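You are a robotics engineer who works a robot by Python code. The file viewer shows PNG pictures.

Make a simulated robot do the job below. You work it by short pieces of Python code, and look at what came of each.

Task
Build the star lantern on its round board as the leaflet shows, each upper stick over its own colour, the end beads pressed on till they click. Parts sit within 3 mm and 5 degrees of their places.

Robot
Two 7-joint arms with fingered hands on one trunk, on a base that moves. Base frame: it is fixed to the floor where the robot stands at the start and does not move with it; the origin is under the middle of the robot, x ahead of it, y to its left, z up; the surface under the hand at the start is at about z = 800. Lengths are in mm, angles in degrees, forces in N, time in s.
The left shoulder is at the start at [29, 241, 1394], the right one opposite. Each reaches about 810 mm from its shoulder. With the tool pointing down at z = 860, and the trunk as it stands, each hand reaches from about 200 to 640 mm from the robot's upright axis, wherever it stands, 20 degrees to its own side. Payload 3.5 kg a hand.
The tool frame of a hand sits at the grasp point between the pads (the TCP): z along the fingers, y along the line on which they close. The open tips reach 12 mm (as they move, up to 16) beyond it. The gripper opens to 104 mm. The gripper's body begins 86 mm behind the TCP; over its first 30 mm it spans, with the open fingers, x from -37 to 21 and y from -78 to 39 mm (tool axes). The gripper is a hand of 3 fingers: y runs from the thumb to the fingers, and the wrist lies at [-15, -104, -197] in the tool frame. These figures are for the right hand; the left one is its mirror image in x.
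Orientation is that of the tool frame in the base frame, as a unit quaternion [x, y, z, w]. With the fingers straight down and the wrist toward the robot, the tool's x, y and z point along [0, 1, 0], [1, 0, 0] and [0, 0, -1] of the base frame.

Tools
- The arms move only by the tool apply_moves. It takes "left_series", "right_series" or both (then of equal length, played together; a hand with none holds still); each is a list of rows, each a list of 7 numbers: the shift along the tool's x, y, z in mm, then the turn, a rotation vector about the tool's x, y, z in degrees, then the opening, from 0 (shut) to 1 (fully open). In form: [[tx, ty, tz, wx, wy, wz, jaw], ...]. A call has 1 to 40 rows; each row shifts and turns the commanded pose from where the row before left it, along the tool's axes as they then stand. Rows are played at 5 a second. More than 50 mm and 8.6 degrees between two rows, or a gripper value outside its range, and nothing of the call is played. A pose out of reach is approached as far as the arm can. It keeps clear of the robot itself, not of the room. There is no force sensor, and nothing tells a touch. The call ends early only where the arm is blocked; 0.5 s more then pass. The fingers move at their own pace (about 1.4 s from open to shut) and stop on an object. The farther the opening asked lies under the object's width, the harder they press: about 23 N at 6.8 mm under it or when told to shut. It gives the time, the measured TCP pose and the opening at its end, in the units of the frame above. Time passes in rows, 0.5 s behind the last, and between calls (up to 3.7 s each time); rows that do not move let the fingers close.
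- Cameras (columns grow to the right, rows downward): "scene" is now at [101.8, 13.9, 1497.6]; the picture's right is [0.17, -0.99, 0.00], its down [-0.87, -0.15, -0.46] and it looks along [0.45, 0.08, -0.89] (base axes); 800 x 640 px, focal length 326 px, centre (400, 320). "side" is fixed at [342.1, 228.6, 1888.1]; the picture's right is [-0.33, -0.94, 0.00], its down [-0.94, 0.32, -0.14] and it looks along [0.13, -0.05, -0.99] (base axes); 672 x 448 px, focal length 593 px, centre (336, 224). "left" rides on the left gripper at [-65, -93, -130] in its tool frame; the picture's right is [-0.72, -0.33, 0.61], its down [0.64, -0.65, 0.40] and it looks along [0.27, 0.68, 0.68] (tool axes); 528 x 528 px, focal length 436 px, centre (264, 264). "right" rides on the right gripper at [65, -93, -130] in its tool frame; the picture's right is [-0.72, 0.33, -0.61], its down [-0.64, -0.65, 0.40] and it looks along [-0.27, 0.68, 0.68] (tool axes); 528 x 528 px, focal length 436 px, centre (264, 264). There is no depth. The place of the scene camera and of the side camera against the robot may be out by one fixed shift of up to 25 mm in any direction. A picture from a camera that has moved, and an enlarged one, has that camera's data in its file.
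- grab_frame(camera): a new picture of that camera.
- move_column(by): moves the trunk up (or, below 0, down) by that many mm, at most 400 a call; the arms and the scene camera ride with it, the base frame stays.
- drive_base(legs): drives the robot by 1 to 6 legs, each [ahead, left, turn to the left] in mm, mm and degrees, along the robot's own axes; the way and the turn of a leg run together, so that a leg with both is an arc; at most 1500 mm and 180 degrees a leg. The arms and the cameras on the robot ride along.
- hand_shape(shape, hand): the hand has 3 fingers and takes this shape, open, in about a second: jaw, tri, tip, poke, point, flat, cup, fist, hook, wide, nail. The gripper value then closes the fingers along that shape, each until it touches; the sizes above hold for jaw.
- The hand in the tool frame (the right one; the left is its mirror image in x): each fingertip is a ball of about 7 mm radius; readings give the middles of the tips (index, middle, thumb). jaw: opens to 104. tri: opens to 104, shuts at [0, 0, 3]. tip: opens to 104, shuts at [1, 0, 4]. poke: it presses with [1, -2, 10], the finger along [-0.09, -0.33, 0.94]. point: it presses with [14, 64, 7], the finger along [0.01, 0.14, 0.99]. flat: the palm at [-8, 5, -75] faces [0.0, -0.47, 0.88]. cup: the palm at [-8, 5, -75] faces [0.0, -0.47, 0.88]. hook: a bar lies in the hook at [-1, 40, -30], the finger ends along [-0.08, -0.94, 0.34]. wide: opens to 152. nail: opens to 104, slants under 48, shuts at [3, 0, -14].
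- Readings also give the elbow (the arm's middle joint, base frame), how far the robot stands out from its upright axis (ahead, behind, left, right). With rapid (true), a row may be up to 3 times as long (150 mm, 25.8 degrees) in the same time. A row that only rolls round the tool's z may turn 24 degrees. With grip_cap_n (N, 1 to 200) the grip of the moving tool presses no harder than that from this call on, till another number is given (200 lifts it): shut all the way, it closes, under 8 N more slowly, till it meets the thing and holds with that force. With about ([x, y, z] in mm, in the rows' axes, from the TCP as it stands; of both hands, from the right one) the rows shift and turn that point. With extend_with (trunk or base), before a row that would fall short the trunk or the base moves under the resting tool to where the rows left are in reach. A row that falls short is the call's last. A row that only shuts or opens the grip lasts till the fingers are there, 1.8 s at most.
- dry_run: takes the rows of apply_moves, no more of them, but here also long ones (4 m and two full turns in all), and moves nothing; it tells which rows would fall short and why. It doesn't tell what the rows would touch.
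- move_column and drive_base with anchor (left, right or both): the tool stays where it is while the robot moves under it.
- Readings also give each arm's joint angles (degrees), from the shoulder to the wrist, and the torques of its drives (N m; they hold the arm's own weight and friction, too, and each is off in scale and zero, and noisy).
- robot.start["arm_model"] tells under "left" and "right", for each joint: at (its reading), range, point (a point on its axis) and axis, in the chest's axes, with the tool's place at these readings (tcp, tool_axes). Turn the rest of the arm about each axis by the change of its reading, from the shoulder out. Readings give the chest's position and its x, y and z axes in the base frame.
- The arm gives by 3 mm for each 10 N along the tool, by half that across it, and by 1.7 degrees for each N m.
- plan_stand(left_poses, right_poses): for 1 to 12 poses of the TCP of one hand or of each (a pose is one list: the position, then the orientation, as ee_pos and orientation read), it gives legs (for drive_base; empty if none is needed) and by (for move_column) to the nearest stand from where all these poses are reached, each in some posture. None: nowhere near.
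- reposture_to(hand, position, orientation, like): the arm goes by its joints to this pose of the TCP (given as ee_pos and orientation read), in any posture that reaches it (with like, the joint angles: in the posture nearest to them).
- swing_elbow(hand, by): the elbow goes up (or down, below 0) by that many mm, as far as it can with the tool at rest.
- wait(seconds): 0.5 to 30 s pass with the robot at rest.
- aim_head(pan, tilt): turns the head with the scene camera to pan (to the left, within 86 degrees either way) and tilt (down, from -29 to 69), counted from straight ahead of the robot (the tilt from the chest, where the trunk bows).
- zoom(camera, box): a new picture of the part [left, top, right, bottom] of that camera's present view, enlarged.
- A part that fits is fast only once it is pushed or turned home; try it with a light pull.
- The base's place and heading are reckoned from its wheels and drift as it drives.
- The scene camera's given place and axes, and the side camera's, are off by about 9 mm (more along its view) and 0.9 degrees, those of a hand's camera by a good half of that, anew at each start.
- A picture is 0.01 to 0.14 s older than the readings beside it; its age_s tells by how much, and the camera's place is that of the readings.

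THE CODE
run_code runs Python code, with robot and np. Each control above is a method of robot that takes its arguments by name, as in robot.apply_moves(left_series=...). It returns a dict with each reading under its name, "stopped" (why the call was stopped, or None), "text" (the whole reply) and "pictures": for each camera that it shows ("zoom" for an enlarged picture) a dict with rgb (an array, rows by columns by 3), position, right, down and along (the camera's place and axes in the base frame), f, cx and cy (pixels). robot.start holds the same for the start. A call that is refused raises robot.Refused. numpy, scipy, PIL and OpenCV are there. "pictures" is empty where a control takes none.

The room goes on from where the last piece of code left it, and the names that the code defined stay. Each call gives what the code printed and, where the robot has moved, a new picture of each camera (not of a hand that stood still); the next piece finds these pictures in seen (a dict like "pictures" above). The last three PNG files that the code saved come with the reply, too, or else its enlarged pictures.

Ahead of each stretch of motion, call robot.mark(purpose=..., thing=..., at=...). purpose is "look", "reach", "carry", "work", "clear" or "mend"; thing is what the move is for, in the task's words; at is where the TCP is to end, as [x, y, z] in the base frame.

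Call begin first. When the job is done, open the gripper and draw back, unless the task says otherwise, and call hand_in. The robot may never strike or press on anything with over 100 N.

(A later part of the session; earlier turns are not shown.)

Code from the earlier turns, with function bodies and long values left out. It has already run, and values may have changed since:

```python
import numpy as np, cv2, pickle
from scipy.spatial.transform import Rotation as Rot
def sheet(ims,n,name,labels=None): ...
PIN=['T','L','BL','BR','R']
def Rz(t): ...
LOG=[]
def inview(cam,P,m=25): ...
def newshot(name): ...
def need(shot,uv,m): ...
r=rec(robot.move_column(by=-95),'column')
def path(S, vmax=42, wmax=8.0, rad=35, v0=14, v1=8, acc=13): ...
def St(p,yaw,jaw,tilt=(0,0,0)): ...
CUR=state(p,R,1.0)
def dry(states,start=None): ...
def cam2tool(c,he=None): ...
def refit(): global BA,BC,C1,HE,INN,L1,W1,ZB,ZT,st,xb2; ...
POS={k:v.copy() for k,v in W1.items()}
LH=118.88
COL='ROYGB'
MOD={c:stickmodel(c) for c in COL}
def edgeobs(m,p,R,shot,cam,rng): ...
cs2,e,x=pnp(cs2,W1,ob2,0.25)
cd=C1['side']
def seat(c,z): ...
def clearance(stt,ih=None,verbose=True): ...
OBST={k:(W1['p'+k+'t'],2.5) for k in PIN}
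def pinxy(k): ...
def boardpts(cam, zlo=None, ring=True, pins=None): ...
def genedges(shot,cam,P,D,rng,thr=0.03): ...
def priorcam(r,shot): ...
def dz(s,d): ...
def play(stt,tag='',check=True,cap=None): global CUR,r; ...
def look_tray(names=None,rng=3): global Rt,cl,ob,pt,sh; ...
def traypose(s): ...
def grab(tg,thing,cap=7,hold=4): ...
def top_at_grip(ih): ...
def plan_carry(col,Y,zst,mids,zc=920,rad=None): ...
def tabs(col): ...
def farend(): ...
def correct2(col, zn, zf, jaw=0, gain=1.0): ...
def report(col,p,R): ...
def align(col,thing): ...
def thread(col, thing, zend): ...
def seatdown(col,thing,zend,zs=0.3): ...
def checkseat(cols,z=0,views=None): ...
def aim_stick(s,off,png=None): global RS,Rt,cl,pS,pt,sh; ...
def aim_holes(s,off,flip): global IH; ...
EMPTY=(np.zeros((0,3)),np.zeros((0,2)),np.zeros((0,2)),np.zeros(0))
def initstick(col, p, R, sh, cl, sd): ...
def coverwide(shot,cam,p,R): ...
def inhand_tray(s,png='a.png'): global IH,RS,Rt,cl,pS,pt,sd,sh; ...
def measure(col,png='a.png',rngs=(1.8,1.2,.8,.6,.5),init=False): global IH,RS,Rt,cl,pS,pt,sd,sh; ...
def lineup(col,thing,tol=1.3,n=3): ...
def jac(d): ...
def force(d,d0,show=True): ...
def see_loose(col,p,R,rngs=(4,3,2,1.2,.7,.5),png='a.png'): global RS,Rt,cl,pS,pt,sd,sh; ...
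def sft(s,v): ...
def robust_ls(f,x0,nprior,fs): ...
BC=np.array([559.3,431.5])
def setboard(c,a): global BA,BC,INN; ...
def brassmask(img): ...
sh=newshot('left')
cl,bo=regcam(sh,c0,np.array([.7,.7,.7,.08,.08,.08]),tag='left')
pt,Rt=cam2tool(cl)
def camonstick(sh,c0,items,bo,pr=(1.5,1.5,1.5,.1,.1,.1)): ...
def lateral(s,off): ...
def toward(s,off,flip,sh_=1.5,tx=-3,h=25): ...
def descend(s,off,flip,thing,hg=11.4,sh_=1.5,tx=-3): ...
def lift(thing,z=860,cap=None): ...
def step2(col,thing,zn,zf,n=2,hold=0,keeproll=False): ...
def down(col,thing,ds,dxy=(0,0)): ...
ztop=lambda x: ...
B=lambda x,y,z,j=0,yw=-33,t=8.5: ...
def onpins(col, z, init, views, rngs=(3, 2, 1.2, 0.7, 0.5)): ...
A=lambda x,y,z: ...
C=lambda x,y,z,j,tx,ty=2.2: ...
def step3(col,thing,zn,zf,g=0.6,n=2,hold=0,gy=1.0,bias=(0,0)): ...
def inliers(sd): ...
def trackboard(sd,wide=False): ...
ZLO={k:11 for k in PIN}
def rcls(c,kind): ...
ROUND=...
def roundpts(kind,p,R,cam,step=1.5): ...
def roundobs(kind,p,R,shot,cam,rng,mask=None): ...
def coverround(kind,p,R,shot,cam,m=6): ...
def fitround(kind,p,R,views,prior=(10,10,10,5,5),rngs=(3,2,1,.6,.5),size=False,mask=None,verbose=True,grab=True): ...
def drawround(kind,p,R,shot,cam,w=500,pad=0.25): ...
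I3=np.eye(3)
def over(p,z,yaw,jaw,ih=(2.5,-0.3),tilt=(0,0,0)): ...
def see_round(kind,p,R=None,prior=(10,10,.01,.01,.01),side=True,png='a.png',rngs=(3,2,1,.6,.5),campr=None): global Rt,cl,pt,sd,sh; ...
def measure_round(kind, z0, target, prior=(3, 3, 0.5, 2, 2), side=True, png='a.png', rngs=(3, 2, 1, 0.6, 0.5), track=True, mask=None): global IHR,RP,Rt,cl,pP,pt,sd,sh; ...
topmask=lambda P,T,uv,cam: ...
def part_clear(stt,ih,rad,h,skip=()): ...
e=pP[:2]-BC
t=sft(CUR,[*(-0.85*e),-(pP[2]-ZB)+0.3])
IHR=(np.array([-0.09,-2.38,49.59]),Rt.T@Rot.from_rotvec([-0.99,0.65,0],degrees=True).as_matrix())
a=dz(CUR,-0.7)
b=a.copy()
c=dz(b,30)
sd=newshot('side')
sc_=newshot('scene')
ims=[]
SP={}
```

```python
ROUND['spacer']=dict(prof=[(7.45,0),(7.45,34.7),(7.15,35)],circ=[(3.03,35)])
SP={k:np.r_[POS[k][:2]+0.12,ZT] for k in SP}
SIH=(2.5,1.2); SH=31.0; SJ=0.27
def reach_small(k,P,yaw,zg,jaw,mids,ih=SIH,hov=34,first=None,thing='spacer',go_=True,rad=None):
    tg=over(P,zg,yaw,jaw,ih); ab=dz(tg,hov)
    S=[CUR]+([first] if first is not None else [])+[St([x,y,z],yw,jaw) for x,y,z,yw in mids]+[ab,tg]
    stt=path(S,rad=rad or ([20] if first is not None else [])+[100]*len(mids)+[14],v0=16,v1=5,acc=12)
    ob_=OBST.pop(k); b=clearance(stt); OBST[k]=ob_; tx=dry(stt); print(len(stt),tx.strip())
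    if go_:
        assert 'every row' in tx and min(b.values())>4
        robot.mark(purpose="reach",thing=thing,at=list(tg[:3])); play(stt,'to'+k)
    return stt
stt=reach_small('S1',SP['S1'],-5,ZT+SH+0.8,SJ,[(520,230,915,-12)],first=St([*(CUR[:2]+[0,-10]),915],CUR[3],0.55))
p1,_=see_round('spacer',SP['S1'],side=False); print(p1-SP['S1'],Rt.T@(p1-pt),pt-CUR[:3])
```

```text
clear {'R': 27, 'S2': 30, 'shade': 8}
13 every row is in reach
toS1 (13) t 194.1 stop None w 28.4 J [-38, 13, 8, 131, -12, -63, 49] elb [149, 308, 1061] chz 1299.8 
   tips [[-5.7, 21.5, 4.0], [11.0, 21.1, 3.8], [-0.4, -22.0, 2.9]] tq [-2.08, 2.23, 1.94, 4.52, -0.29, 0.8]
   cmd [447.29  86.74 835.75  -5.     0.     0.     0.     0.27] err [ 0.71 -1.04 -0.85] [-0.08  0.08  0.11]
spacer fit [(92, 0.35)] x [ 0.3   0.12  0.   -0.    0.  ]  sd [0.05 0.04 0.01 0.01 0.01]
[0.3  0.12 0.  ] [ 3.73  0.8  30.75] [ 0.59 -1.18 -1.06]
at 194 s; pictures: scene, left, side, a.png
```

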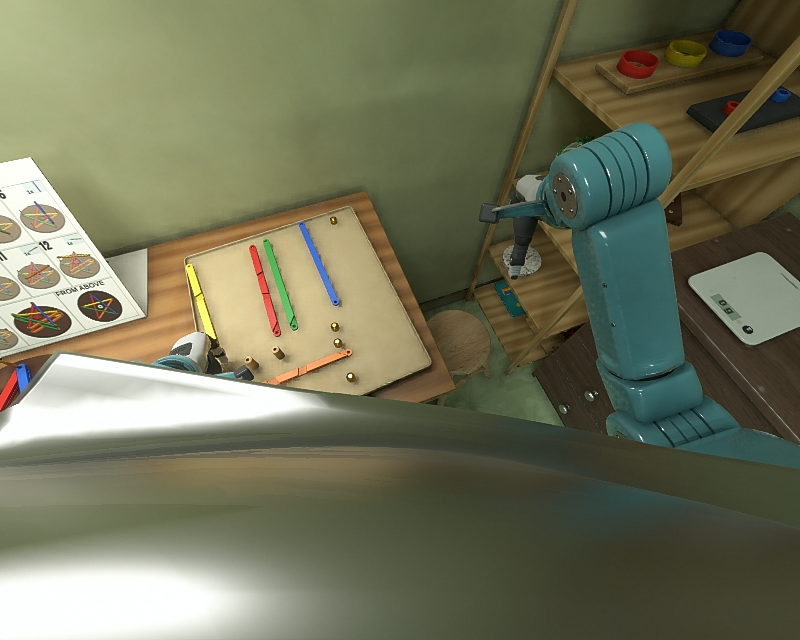

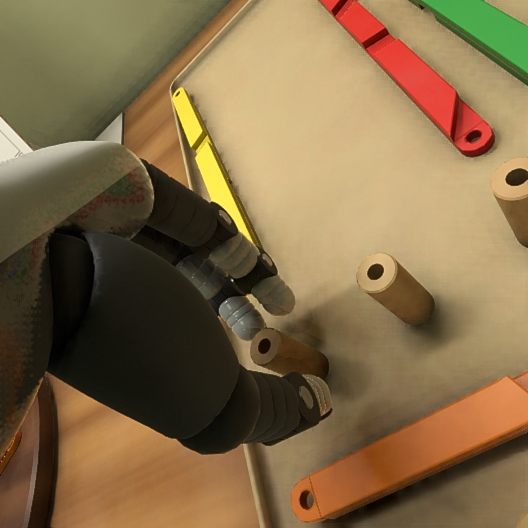

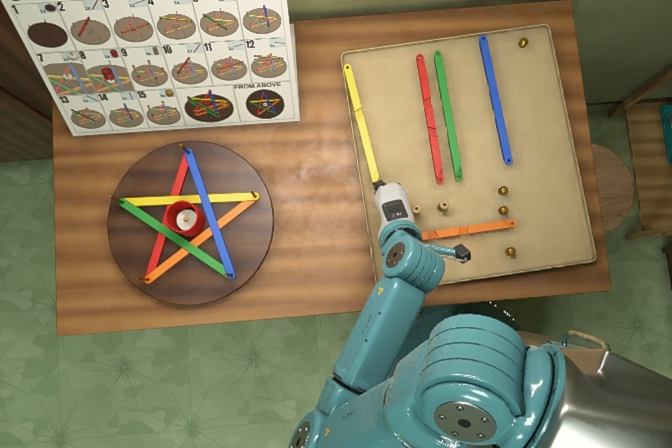

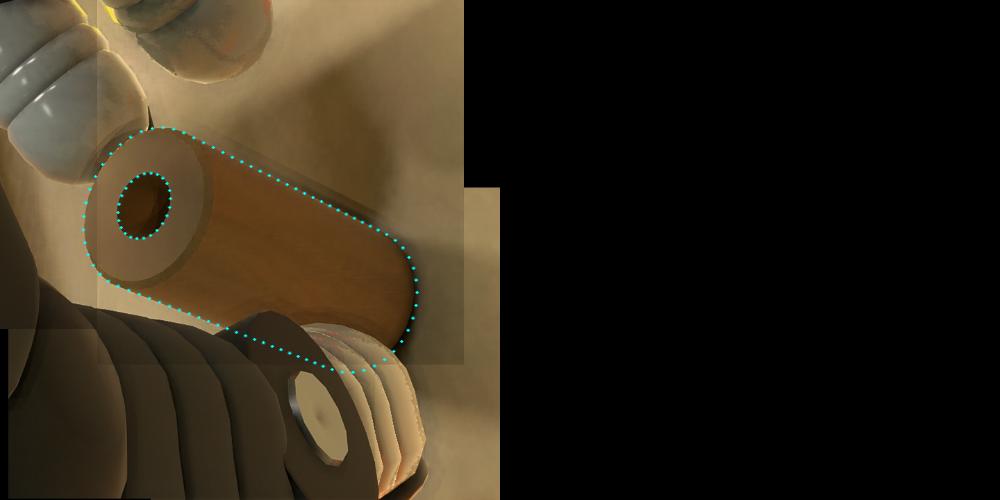

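```python
ROUND['spacer']=dict(prof=[(6.9,0),(7.45,0.6),(7.45,34.4),(6.9,35)],circ=[(3.03,35)])
def close_small(kind,p1,ih,thing,cap=5,hold=4,zgain=0):
    global IHR
    d=Rt.T@(p1-pt); e=np.r_[d[:2]-ih[:2],(d[2]-ih[2])*zgain if len(ih)>2 else 0]; tg=sft(CUR,Rt@e); c=tg.copy(); c[7]=0; m=tg.copy(); m[7]=CUR[7]-0.04
    robot.mark(purpose="reach",thing=thing,at=list(tg[:3])); play(([m] if np.linalg.norm(e)>0.7 else [])+[c]*hold,'close',check=False,cap=cap)
    p2,R2=see_round(kind,p1,side=False,prior=(1.5,1.5,.3,3,3),rngs=(2,1.2,.7,.5)); IHR=(Rt.T@(p2-pt),Rt.T@R2); print('moved',p2-p1,'in hand',IHR[0],'axis in hand',np.degrees(IHR[1][:2,2]))
close_small('spacer',p1,SIH,'spacer')
```

```text
close (5) t 196.4 stop None w 7.7 J [-39, 13, 9, 131, -11, -63, 49] elb [149, 309, 1062] chz 1299.8 
   tips [[-6.3, 9.1, 4.3], [11.1, 10.3, 3.2], [-0.1, -12.2, 3.2]] tq [-1.71, 1.91, 1.79, 4.69, -0.36, 0.66]
   cmd [446.99  88.01 835.75  -5.     0.     0.     0.     0.  ] err [ 0.01 -1.11 -1.45] [-0.08  0.08  0.11]
spacer fit [(78, 0.29)] x [-0.52  0.25 -0.12 -0.46 -0.62]  sd [0.24 0.13 0.26 0.29 0.51]
moved [-0.33  0.11 -0.12] in hand [ 2.77  1.14 30.5 ] axis in hand [ 0.42 -0.56]
at 196 s; pictures: scene, left, side, a.png
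```

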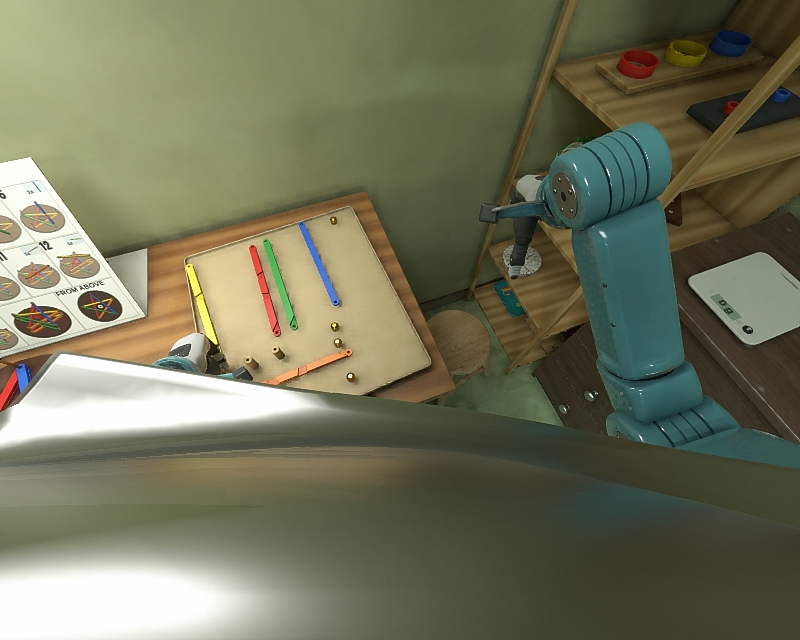

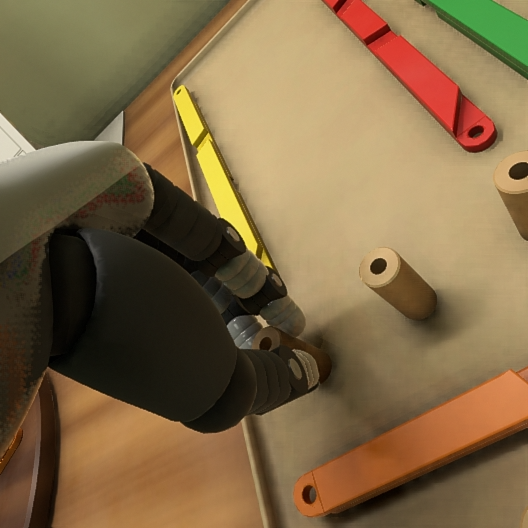

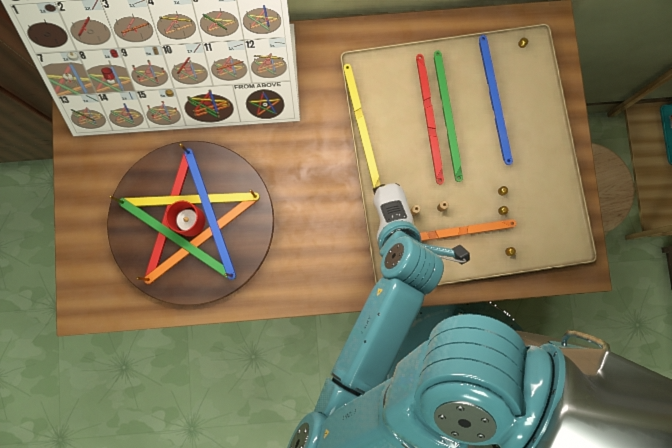

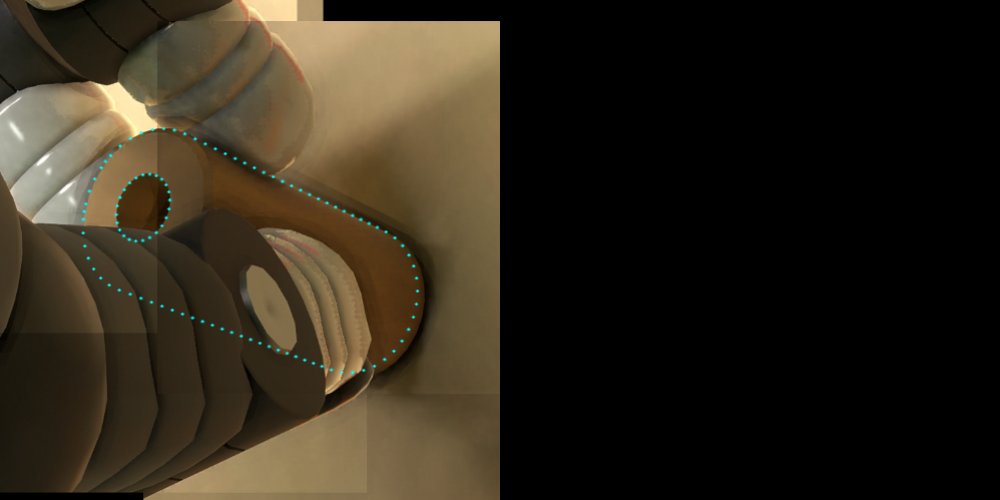

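```python
def carry_small(k,pin,yaw,zb,mids,thing,rad_=7.5,up=16,zc=None,go_=True,rad=None):
    OBST.pop(k,None); hz=IHR[0][2]; tg=over(np.r_[pinxy(pin),0],ZB+zb+hz,yaw,0,IHR[0][:2]); zc=zc or tg[2]+11; ab=St([*tg[:2],zc],yaw,0)
    S=[CUR,dz(CUR,up)]+[St([x,y,z or zc],yw,0) for x,y,z,yw in mids]+[ab,tg]
    stt=path(S,rad=rad or [12]+[80]*len(mids)+[10],v0=6,v1=4,acc=12); o=part_clear(stt,IHR[0],rad_,0); b=clearance(stt); tx=dry(stt); print(len(stt),tx.strip())
    if go_:
        assert 'every row' in tx and min(b.values())>4 and min(v for kk,v in o.items() if kk!=pin)>5
        robot.mark(purpose="carry",thing=thing,at=list(tg[:3])); play(stt,'carry'+k)
    return stt
stt=carry_small('S1','L',15,70,[(500,190,915,0),(560,300,930,6)],'spacer',up=24)
measure_round('spacer',0,pinxy('L'),prior=(1,1,.5,3,3),rngs=(2,1.2,.7,.5))
```

```text
part clear {'L': 4, 'R': 16, 'shade': 21}
clear {'L': 22, 'R': 34, 'S2': 31, 'shade': 40}
16 every row is in reach
carryS1 (16) t 200.0 stop None w 6.0 J [-44, 42, 67, 66, 63, -48, -7] elb [274, 394, 1150] chz 1299.7 
   tips [[-6.3, 9.1, 4.3], [11.1, 10.3, 3.2], [-0.8, -10.5, 2.8]] tq [-3.63, 7.0, 5.44, 2.77, 0.04, 0.95]
   cmd [629.17 525.99 915.36  15.     0.     0.     0.     0.  ] err [ 1.93 -2.59  0.74] [-0.55 -0.15 -0.21]
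board still 60 46 [-0.87 -0.34]
left reg [-2.16  0.03  0.07 -0.01 -0.09  0.03] {'tip': 3, 'side': 21} of 27 med 0.063
spacer fit [(54, 0.25), (15, 1.17)] x [-0.3  -0.07 -0.32  0.21  0.41]  sd [0.17 0.18 0.32 0.18 0.24]
in hand [ 2.84  0.7  30.82] tool-cmd [ 2.01 -1.    1.5 ] | bottom err [ 1.8  -1.01] z 71.19 axis [-0.64  0.13]
at 200 s; pictures: scene, left, side, a.png
```

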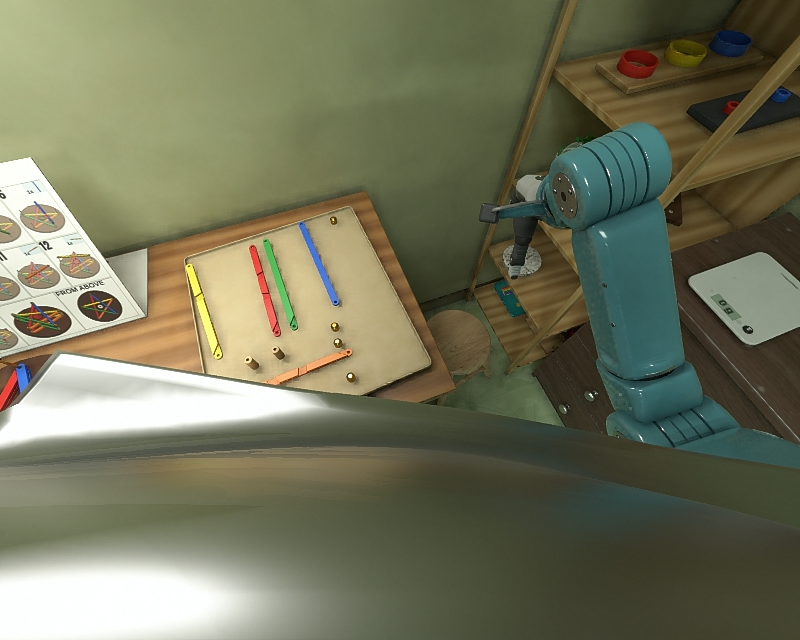

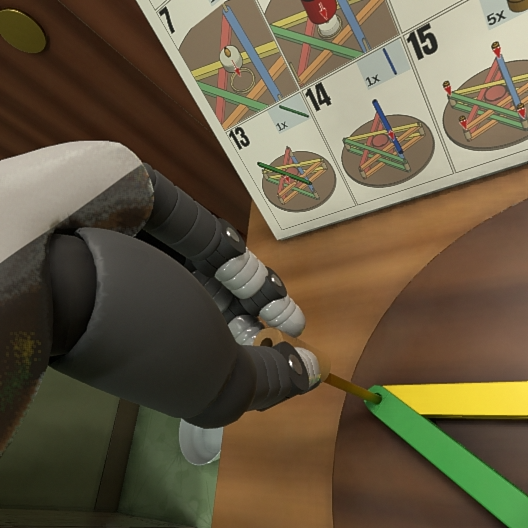

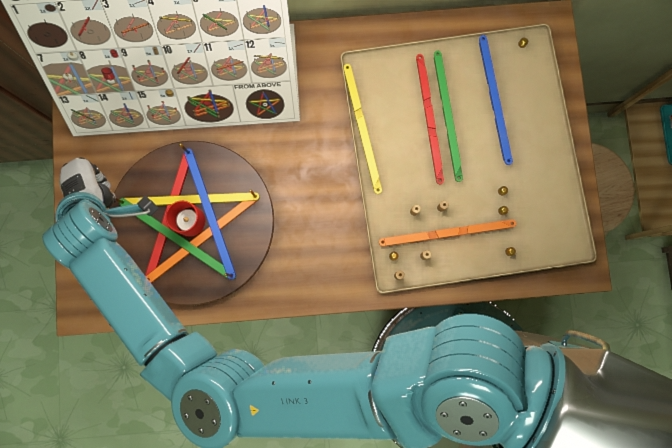

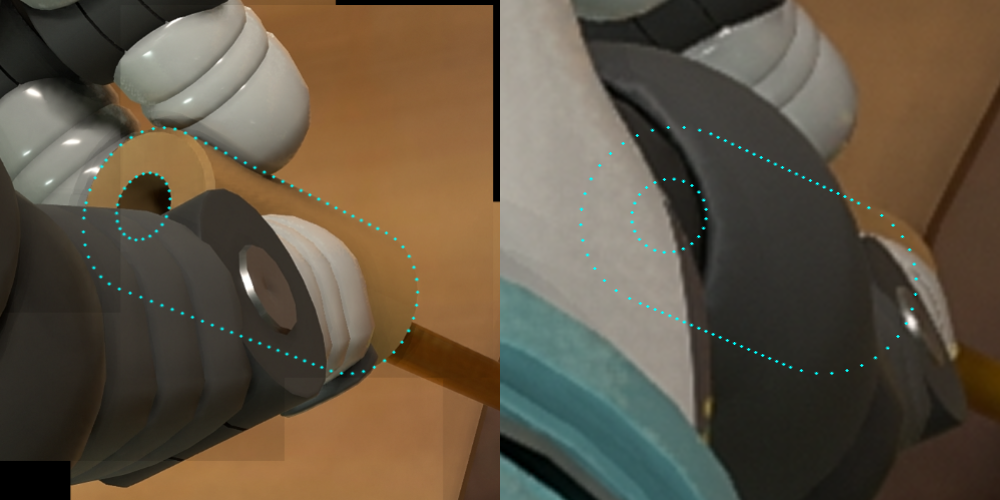

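```python
src='''
PLACED=[(c,0) for c in COL]
def regcam2(shot,c0,hide=(),pr=(.8,.8,.8,.08,.08,.08),rngs=(2.5,1.5,.8,.5),items=None,verbose=True):
    pr=np.array(pr,float); c=c0; items=[(k,)+seat(k,ZB+z) for k,z in (items or PLACED)]
    def pts(c):
        P,D,L=boardpts(c,ZLO,False); ok=np.ones(len(P),bool)
        for k,zh in dict(hide).items(): ok&=~((np.linalg.norm(P[:,:2]-pinxy(k),axis=1)<4)&(P[:,2]>ZB+zh))
        return P[ok],D[ok],L[ok]
    P,D,L=pts(c)
    for Q in list(P[::3])+[p+R@[x,0,10] for k,p,R in items for x in np.linspace(-120,120,13)]:
        if inview(c,Q,5): need(shot,c.proj(Q),min(11*c.f/((Q-c.pos)@c.R[:,2]),170))
    x=np.zeros(6+3*len(items)); prx=np.r_[pr,np.full(3*len(items),.3)]
    def sp(i,x):
        k,p,R=items[i]; d=x[6+3*i:9+3*i]; return p+R@[d[0],(d[1]+d[2])/2,0],R@Rz(np.array((d[2]-d[1])/(2*LH)))
    for rng in rngs:
        P,D,L=pts(c); idx,uv,nv,sg=genedges(shot,c,P,D,rng) if len(P) else ([],0,0,0); E=[edgeobs(MOD[items[i][0]],*sp(i,x),shot,c,rng) for i in range(len(items))]
        def f(y,parts=False):
            cm=c0.moved(y[:6]); o=[((cm.proj(P[idx])-uv)*nv).sum(1)/sg/2 if len(idx) else np.zeros(0)]
            for i,(ix,u,n,s) in enumerate(E):
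                p,R=sp(i,y); o.append(((cm.proj(p+MOD[items[i][0]]['P'][ix]@R.T)-u)*n).sum(1)/s/2.5 if len(ix) else np.zeros(0))
            o.append(y/prx); return o if parts else np.concatenate(o)
        s=robust_ls(f,x,len(x),max(.7,1.4*rng)); x=s.x; c=c0.moved(x[:6])
    if verbose: print('reg2',x[:6].round(2),[(len(a),round(float(np.median(np.abs(a))),2)) for a in f(x,True)[:-1] if len(a)],'sd',np.sqrt(np.diag(np.linalg.inv(s.jac.T@s.jac)))[:3].round(2))
    return c,((P[idx],uv,nv,sg) if len(idx) else EMPTY)
'''
open('lib14.py','w').write(src); exec(src)
def measure_small(kind,pin,prior=(1,1,.5,2,2),rngs=(1.5,1,.6,.5),hide=56,png='a.png',fit=True):
    global sh,sd,cl,pt,Rt,IHR,pP,RP
    sd=newshot('side'); trackboard(sd)
    sh=newshot('left'); c0=priorcam(r,sh); cl,bo=regcam2(sh,c0,{pin:hide}); pt,Rt=cam2tool(cl); pP,RP=pt+Rt@IHR[0],Rt@IHR[1]
    if fit: pP,RP=fitround(kind,pP,RP,[(sh,cl)],prior=prior,rngs=rngs); IHR=(Rt.T@(pP-pt),Rt.T@RP)
    print('in hand',IHR[0],'tool-cmd',pt-CUR[:3],'| bottom err',pP[:2]-pinxy(pin),'z',round(pP[2]-ZB,2),'axis',np.degrees(RP[:2,2]))
    P,_,_=boardpts(cl,ZLO,False,[pin]); Q,_,_=roundpts(kind,pP,RP,cl); c=cl.proj(pP); need(sh,c,250)
    sheet([drawround(kind,pP,RP,sh,cl),sh.crop(c,380,500/760,cl.proj(P))],2,png)
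measure_small('spacer','L')
```

```text
board still 61 47 [-0.73 -0.27]
reg2 [-0.6   0.55 -0.22 -0.07 -0.06 -0.05] [(20, 0.17), (63, 0.29), (77, 0.3)] sd [0.36 0.34 0.65]
spacer fit [(57, 0.25)] x [ 0.03  0.05 -0.08  0.01 -0.04]  sd [0.24 0.26 0.44 0.19 0.29]
in hand [ 2.88  0.76 30.9 ] tool-cmd [ 1.07 -2.15  0.37] | bottom err [ 0.88 -2.14] z 69.97 axis [-0.64  0.18]
at 200 s; pictures: a.png
```

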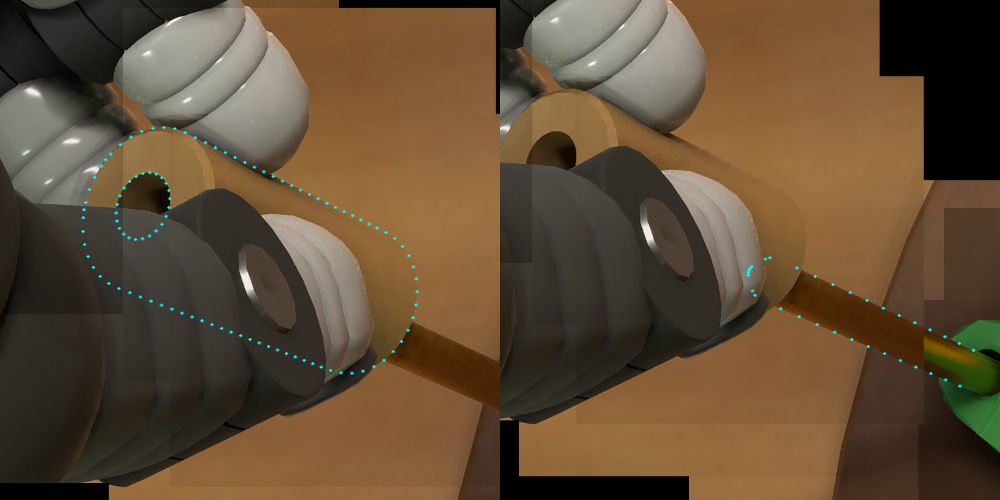

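```python
def align_small(pin,zb,thing,g=0.85,n=2):
    e=pP[:2]-pinxy(pin); t=sft(CUR,[*(-g*e),ZB+zb-pP[2]]); robot.mark(purpose="carry",thing=thing,at=list(t[:3]))
    m=t.copy(); m[2]=(CUR[2]+t[2])/2; play([m,t],'align',check=False)
align_small('L',67,'spacer'); measure_small('spacer','L')
```

```text
align (2) t 200.7 stop None w 6.0 J [-44, 42, 67, 65, 64, -47, -8] elb [276, 391, 1152] chz 1299.7 
   tips [[-6.3, 9.1, 4.3], [11.1, 10.3, 3.2], [-0.8, -10.5, 2.8]] tq [-3.17, 7.32, 5.23, 2.45, 0.24, 1.02]
   cmd [628.42 527.81 912.39  15.     0.     0.     0.     0.  ] err [-0.82  0.29 -0.59] [-0.55 -0.15 -0.21]
board still 62 55 [-0.38 -0.08]
reg2 [-0.01 -0.61  0.13 -0.03 -0.04 -0.05] [(21, 0.22), (58, 0.27), (75, 0.41)] sd [0.36 0.34 0.67]
spacer fit [(54, 0.17)] x [ 0.05  0.02 -0.06 -0.04 -0.07]  sd [0.24 0.26 0.44 0.2  0.29]
in hand [ 2.88  0.83 30.96] tool-cmd [ 0.48 -0.61 -1.23] | bottom err [-0.35  1.23] z 65.34 axis [-0.78  0.2 ]
at 201 s; pictures: scene, left, side, a.png
```

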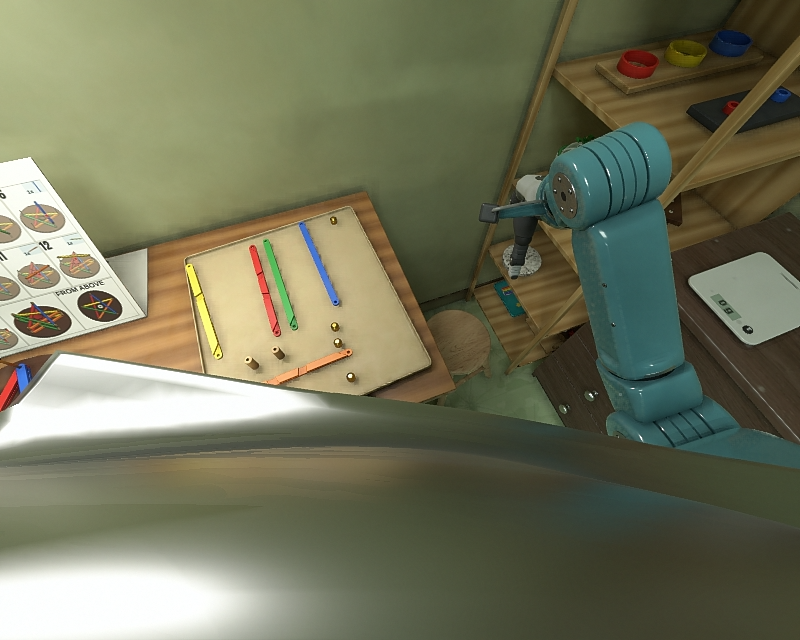

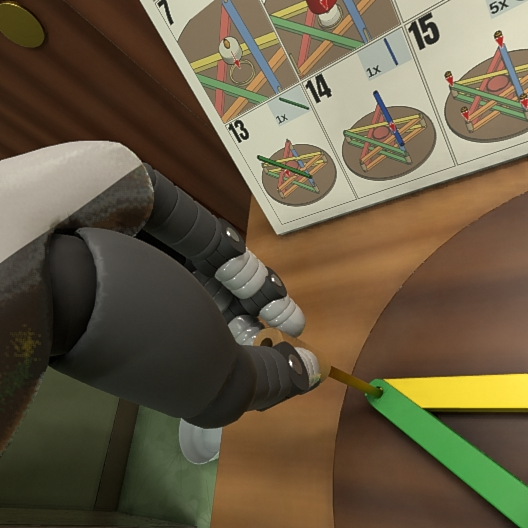

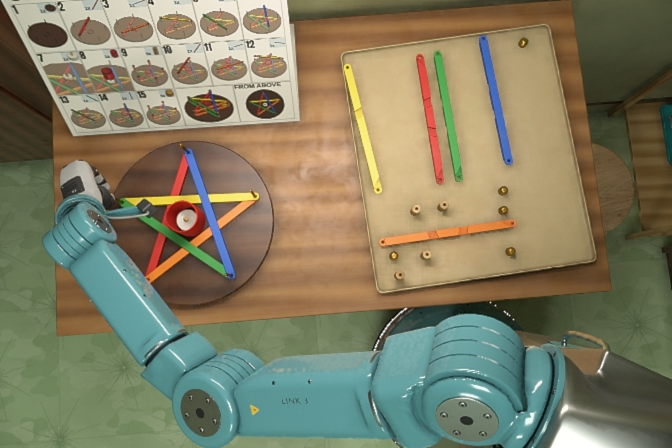

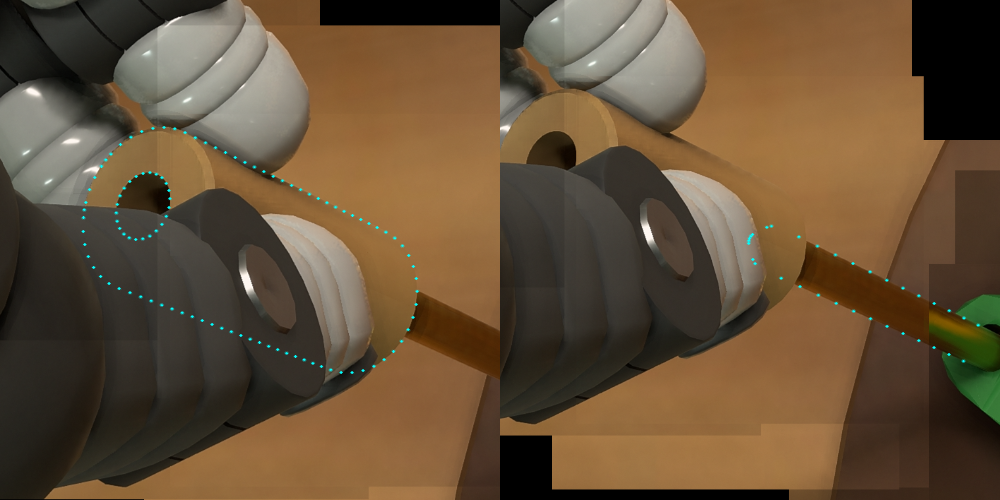

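```python
def slide_small(pin,zb,thing,g=0.5,steps=None):
    e=pP[:2]-pinxy(pin); t=sft(CUR,[*(-g*e),ZB+zb-pP[2]]); h=CUR[2]-t[2]; robot.mark(purpose="carry",thing=thing,at=list(t[:3]))
    ds=steps or [d for d in (2,5,9,15,23,32,41) if d<h-7]+[h-6,h-2]
    play([dz(t,h-d) for d in ds]+[t],'slide',check=False); force(LOG[-1],LOG[-2])
slide_small('L',48,'spacer',steps=(2,5,9,13.5)); measure_small('spacer','L',hide=38)
```

```text
slide (5) t 201.9 stop None w 7.2 J [-41, 42, 65, 61, 65, -46, -11] elb [279, 388, 1146] chz 1299.7 
   tips [[-6.3, 9.1, 4.3], [11.1, 10.3, 3.2], [-0.8, -10.5, 2.8]] tq [-3.65, 7.13, 4.72, 2.15, 0.03, 0.68]
   cmd [628.59 527.2  895.05  15.     0.     0.     0.     0.  ] err [-1.09 -0.7  -0.65] [-0.03 -0.41 -0.27]
force on hand [ 1.64  0.05 -0.05] sd [1.09 0.54 1.49] res [-0.02  0.57 -0.3   0.09 -0.1  -0.05  0.01]
board still 56 38 [-0.96 -0.36]
reg2 [-0.37 -0.14  0.08 -0.05 -0.06 -0.07] [(11, 0.17), (63, 0.31), (76, 0.41)] sd [0.34 0.33 0.66]
spacer fit [(59, 0.17)] x [ 0.47 -0.5   0.04 -4.83 -0.18]  sd [0.22 0.24 0.41 0.2  0.27]
in hand [ 0.81  1.34 30.85] tool-cmd [ 0.01  0.25 -0.73] | bottom err [ 0.24 -0.57] z 48.61 axis [-2.35  4.99]
at 202 s; pictures: scene, left, side, a.png
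```

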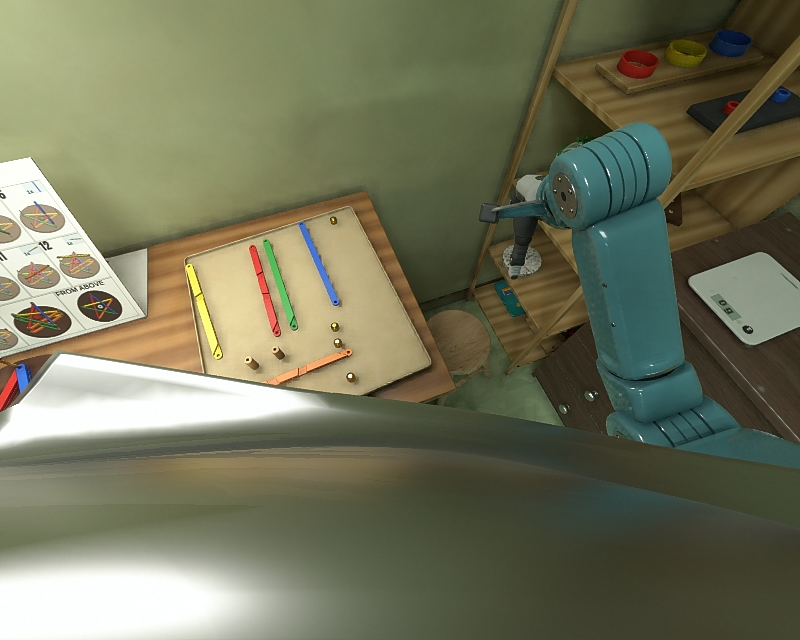

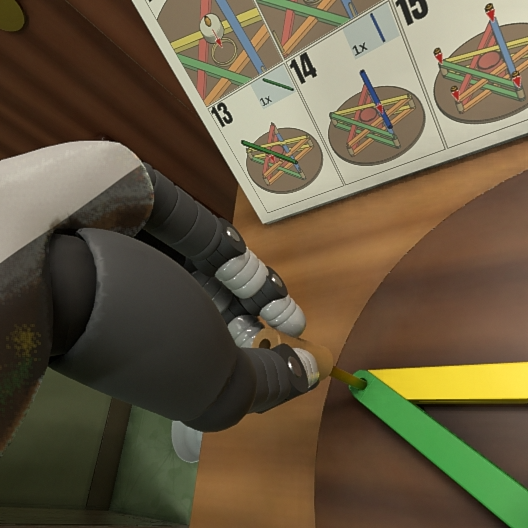

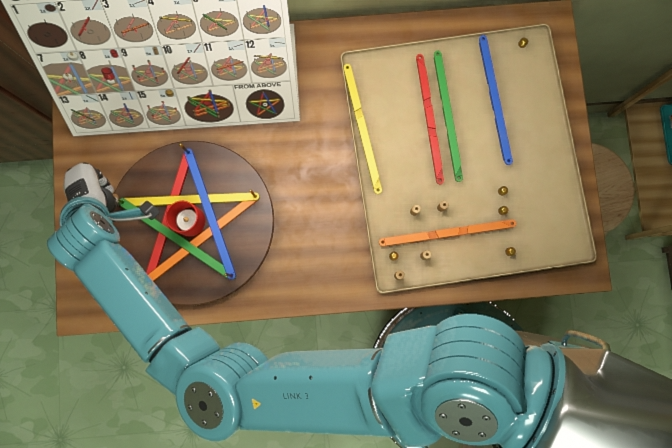

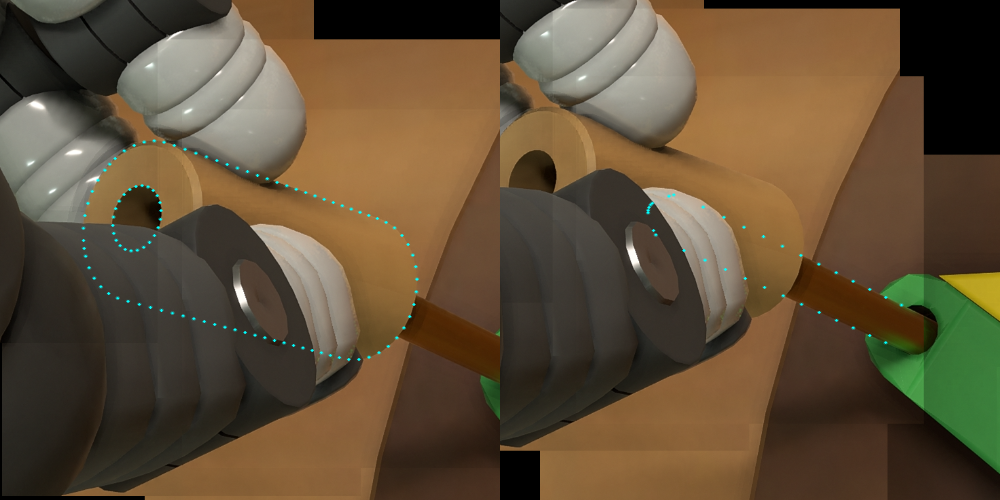

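```python
def slide_small(pin,zb,thing,g=0.5,steps=None,hg=26):
    e=(pP+RP[:,2]*hg)[:2]-pinxy(pin); t=sft(CUR,[*(-g*e),ZB+zb-pP[2]]); h=CUR[2]-t[2]; robot.mark(purpose="carry",thing=thing,at=list(t[:3]))
    ds=steps or [d for d in (2,6,12,20,29,38) if d<h-9]+[h-6,h-2]
    play([dz(t,h-d) for d in ds]+[t],'slide',check=False); force(LOG[-1],LOG[-2])
slide_small('L',10.5,'spacer',g=0.9); IHR=(np.array([2.5,0.8,30.8]),Rt.T@I3); measure_small('spacer','L',hide=0,prior=(1.5,1.5,1,2,2))
```

```text
slide (8) t 203.8 stop None w 7.3 J [-35, 42, 61, 53, 66, -41, -17] elb [297, 375, 1129] chz 1299.7 
   tips [[-6.3, 9.1, 4.3], [11.1, 10.3, 3.2], [-0.8, -10.5, 2.8]] tq [-3.01, 7.83, 3.73, 2.2, 0.13, 0.72]
   cmd [629.33 525.67 856.94  15.     0.     0.     0.     0.  ] err [ 0.47  0.13 -1.04] [-0.19 -0.43 -0.27]
force on hand [-2.26  0.31  2.72] sd [1.13 0.56 1.58] res [-0.13  0.8  -0.49 -0.09 -0.04 -0.04 -0.01]
board still 50 40 [-1.02 -0.36]
reg2 [-0.47  0.63 -0.22 -0.04 -0.03 -0.03] [(6, 0.09), (71, 0.27), (63, 0.33)] sd [0.31 0.3  0.47]
spacer fit [(58, 0.36)] x [-0.37  0.65  0.12 -1.26  0.7 ]  sd [0.37 0.39 0.69 0.31 0.32]
in hand [ 2.91  0.3  30.67] tool-cmd [-0.12  0.82 -1.5 ] | bottom err [-0.69  0.22] z 9.88 axis [0.68 1.29]
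at 204 s; pictures: scene, left, side, a.png
```

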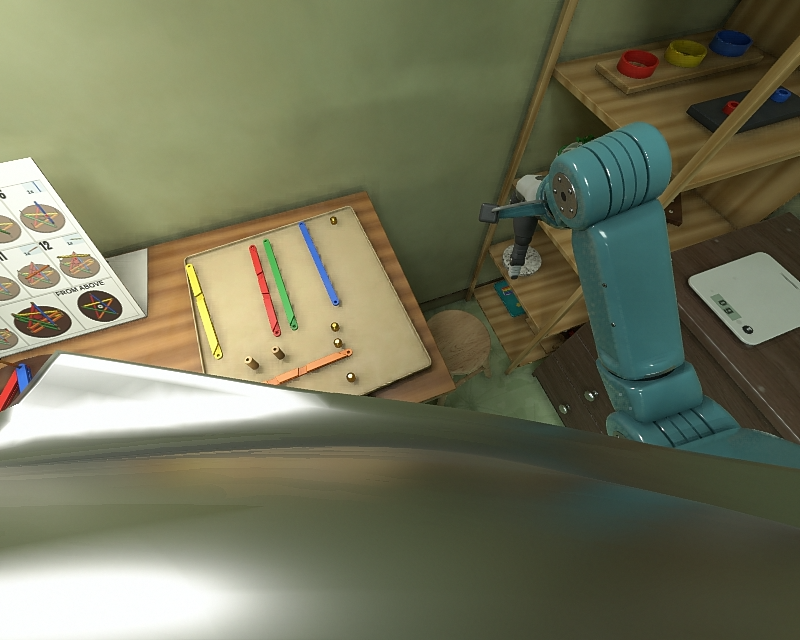

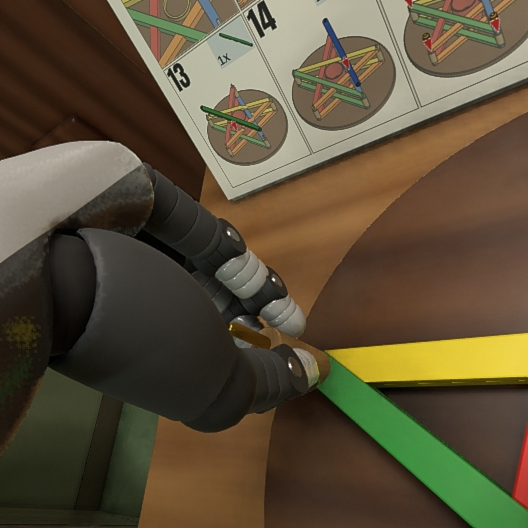

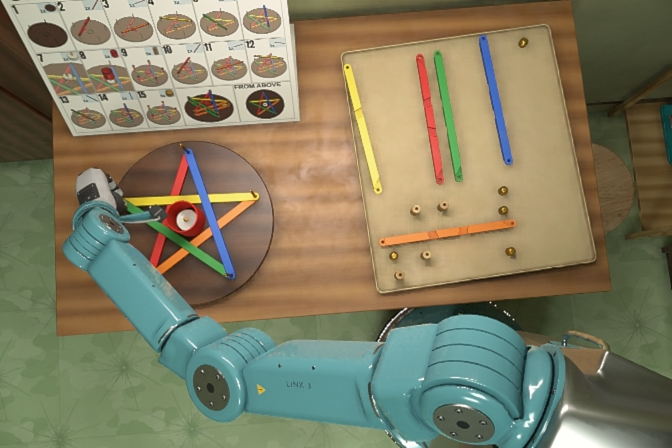

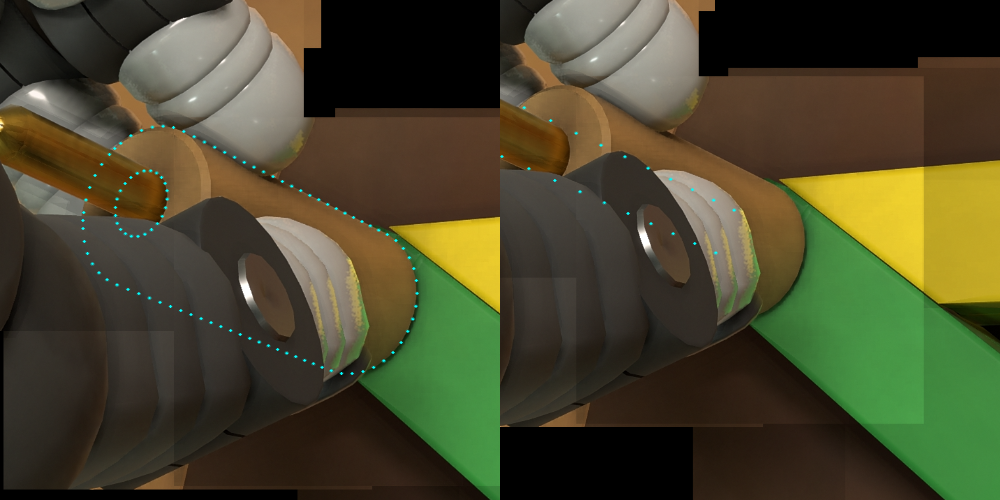

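```python
def release_small(thing,jaw=SJ,up=(5,18)):
    a=CUR.copy(); a[7]=jaw; robot.mark(purpose="clear",thing=thing,at=list(dz(a,up[-1])[:3])); play([a]+[dz(a,d) for d in up],'let go',check=False)
def next_spacer(k,yaw,mids,**kw):
    global p1
    reach_small(k,SP[k],yaw,ZT+SH+0.8,SJ,mids,first=St([*CUR[:2],915],CUR[3],SJ),**kw)
    p1,_=see_round('spacer',SP[k],side=False); print(p1-SP[k],Rt.T@(p1-pt),pt-CUR[:3])
release_small('spacer'); ZLO['L']=46
next_spacer('S2',0,[(520,170,915,4)])
```

```text
let go (3) t 205.9 stop None w 28.1 J [-38, 42, 63, 57, 65, -43, -13] elb [285, 379, 1137] chz 1299.7 
   tips [[-5.3, 21.7, 3.8], [10.5, 21.7, 4.1], [0.1, -22.4, 2.6]] tq [-3.54, 7.9, 4.92, 2.4, 0.27, 0.72]
   cmd [629.33 525.67 874.94  15.     0.     0.     0.     0.27] err [-0.23  1.13 -0.44] [-0.05 -0.25 -0.21]
clear {'L': -9, 'R': 21, 'S3': 29, 'S4': 34, 'shade': 27}
17 every row is in reach
Traceback (most recent call last):
  File "code162", line 8, in <module>
    next_spacer('S2',0,[(520,170,915,4)])
    ~~~~~~~~~~~^^^^^^^^^^^^^^^^^^^^^^^^^^
  File "code162", line 5, in next_spacer
    reach_small(k,SP[k],yaw,ZT+SH+0.8,SJ,mids,first=St([*CUR[:2],915],CUR[3],SJ),**kw)
    ~~~~~~~~~~~^^^^^^^^^^^^^^^^^^^^^^^^^^^^^^^^^^^^^^^^^^^^^^^^^^^^^^^^^^^^^^^^^^^^^^^
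  File "code155", line 10, in reach_small
    assert 'every row' in tx and min(b.values())>4
           ^^^^^^^^^^^^^^^^^^^^^^^^^^^^^^^^^^^^^^^
AssertionError
at 206 s; pictures: scene, left, side
```

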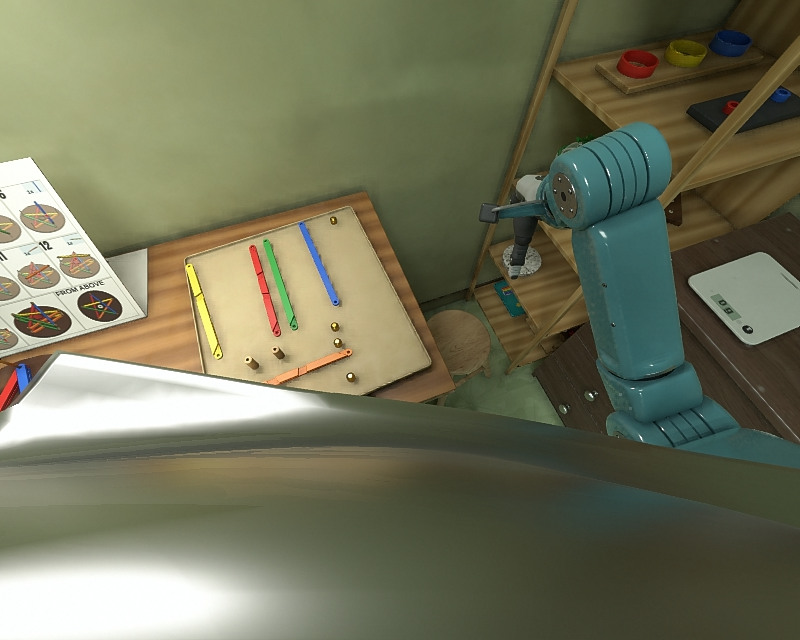

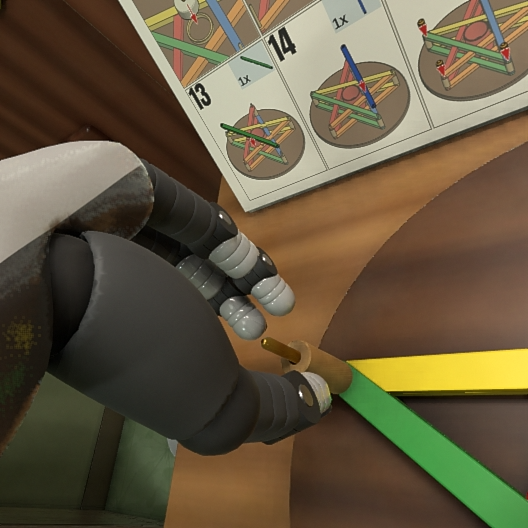

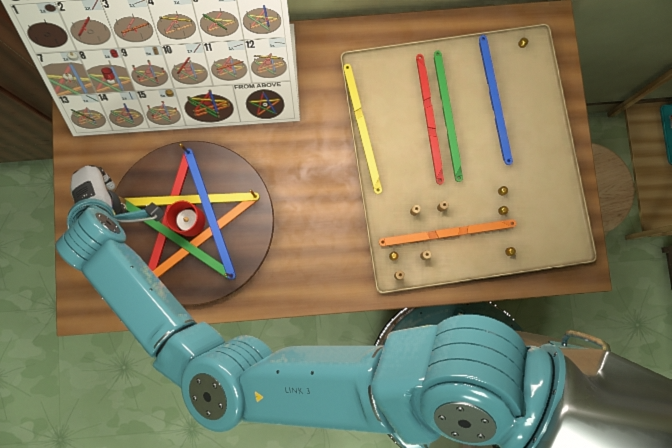

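```python
def reach_small(k,P,yaw,zg,jaw,mids,ih=SIH,hov=34,first=None,thing='spacer',go_=True,rad=None,skip=()):
    tg=over(P,zg,yaw,jaw,ih); ab=dz(tg,hov)
    S=[CUR]+([first] if first is not None else [])+[St([x,y,z],yw,jaw) for x,y,z,yw in mids]+[ab,tg]
    stt=path(S,rad=rad or ([16] if first is not None else [])+[100]*len(mids)+[14],v0=16,v1=5,acc=12)
    b=clearance(stt,verbose=False); b={kk:round(v) for kk,v in b.items() if v<30 and kk!=k and not (kk in PIN and np.linalg.norm(pinxy(kk)-CUR[:2])<8)}; tx=dry(stt); print(b,len(stt),tx.strip())
    if go_:
        assert 'every row' in tx and min(list(b.values())+[9])>4
        robot.mark(purpose="reach",thing=thing,at=list(tg[:3])); play(stt,'to'+k)
    return stt
next_spacer('S2',0,[(520,170,915,4)])
```

```text
{'R': 21, 'S3': 29, 'shade': 27} 18 every row is in reach
toS2 (18) t 209.8 stop None w 28.1 J [-30, 14, -4, 130, -22, -74, 60] elb [173, 283, 1039] chz 1299.6 
   tips [[-5.3, 21.7, 3.8], [10.5, 21.7, 4.1], [0.1, -22.4, 2.6]] tq [-0.8, 1.29, 0.79, 4.72, -0.57, 0.66]
   cmd [437.53  37.64 835.75   0.     0.     0.     0.     0.27] err [-0.63  0.46 -0.75] [-0.32  0.16 -0.16]
spacer fit [(93, 0.33)] x [-0.   -0.83  0.   -0.   -0.  ]  sd [0.04 0.03 0.01 0.01 0.01]
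[-0.   -0.83  0.  ] [ 2.08  1.49 31.01] [-0.43 -0.47 -0.8 ]
at 210 s; pictures: scene, left, side, a.png
```

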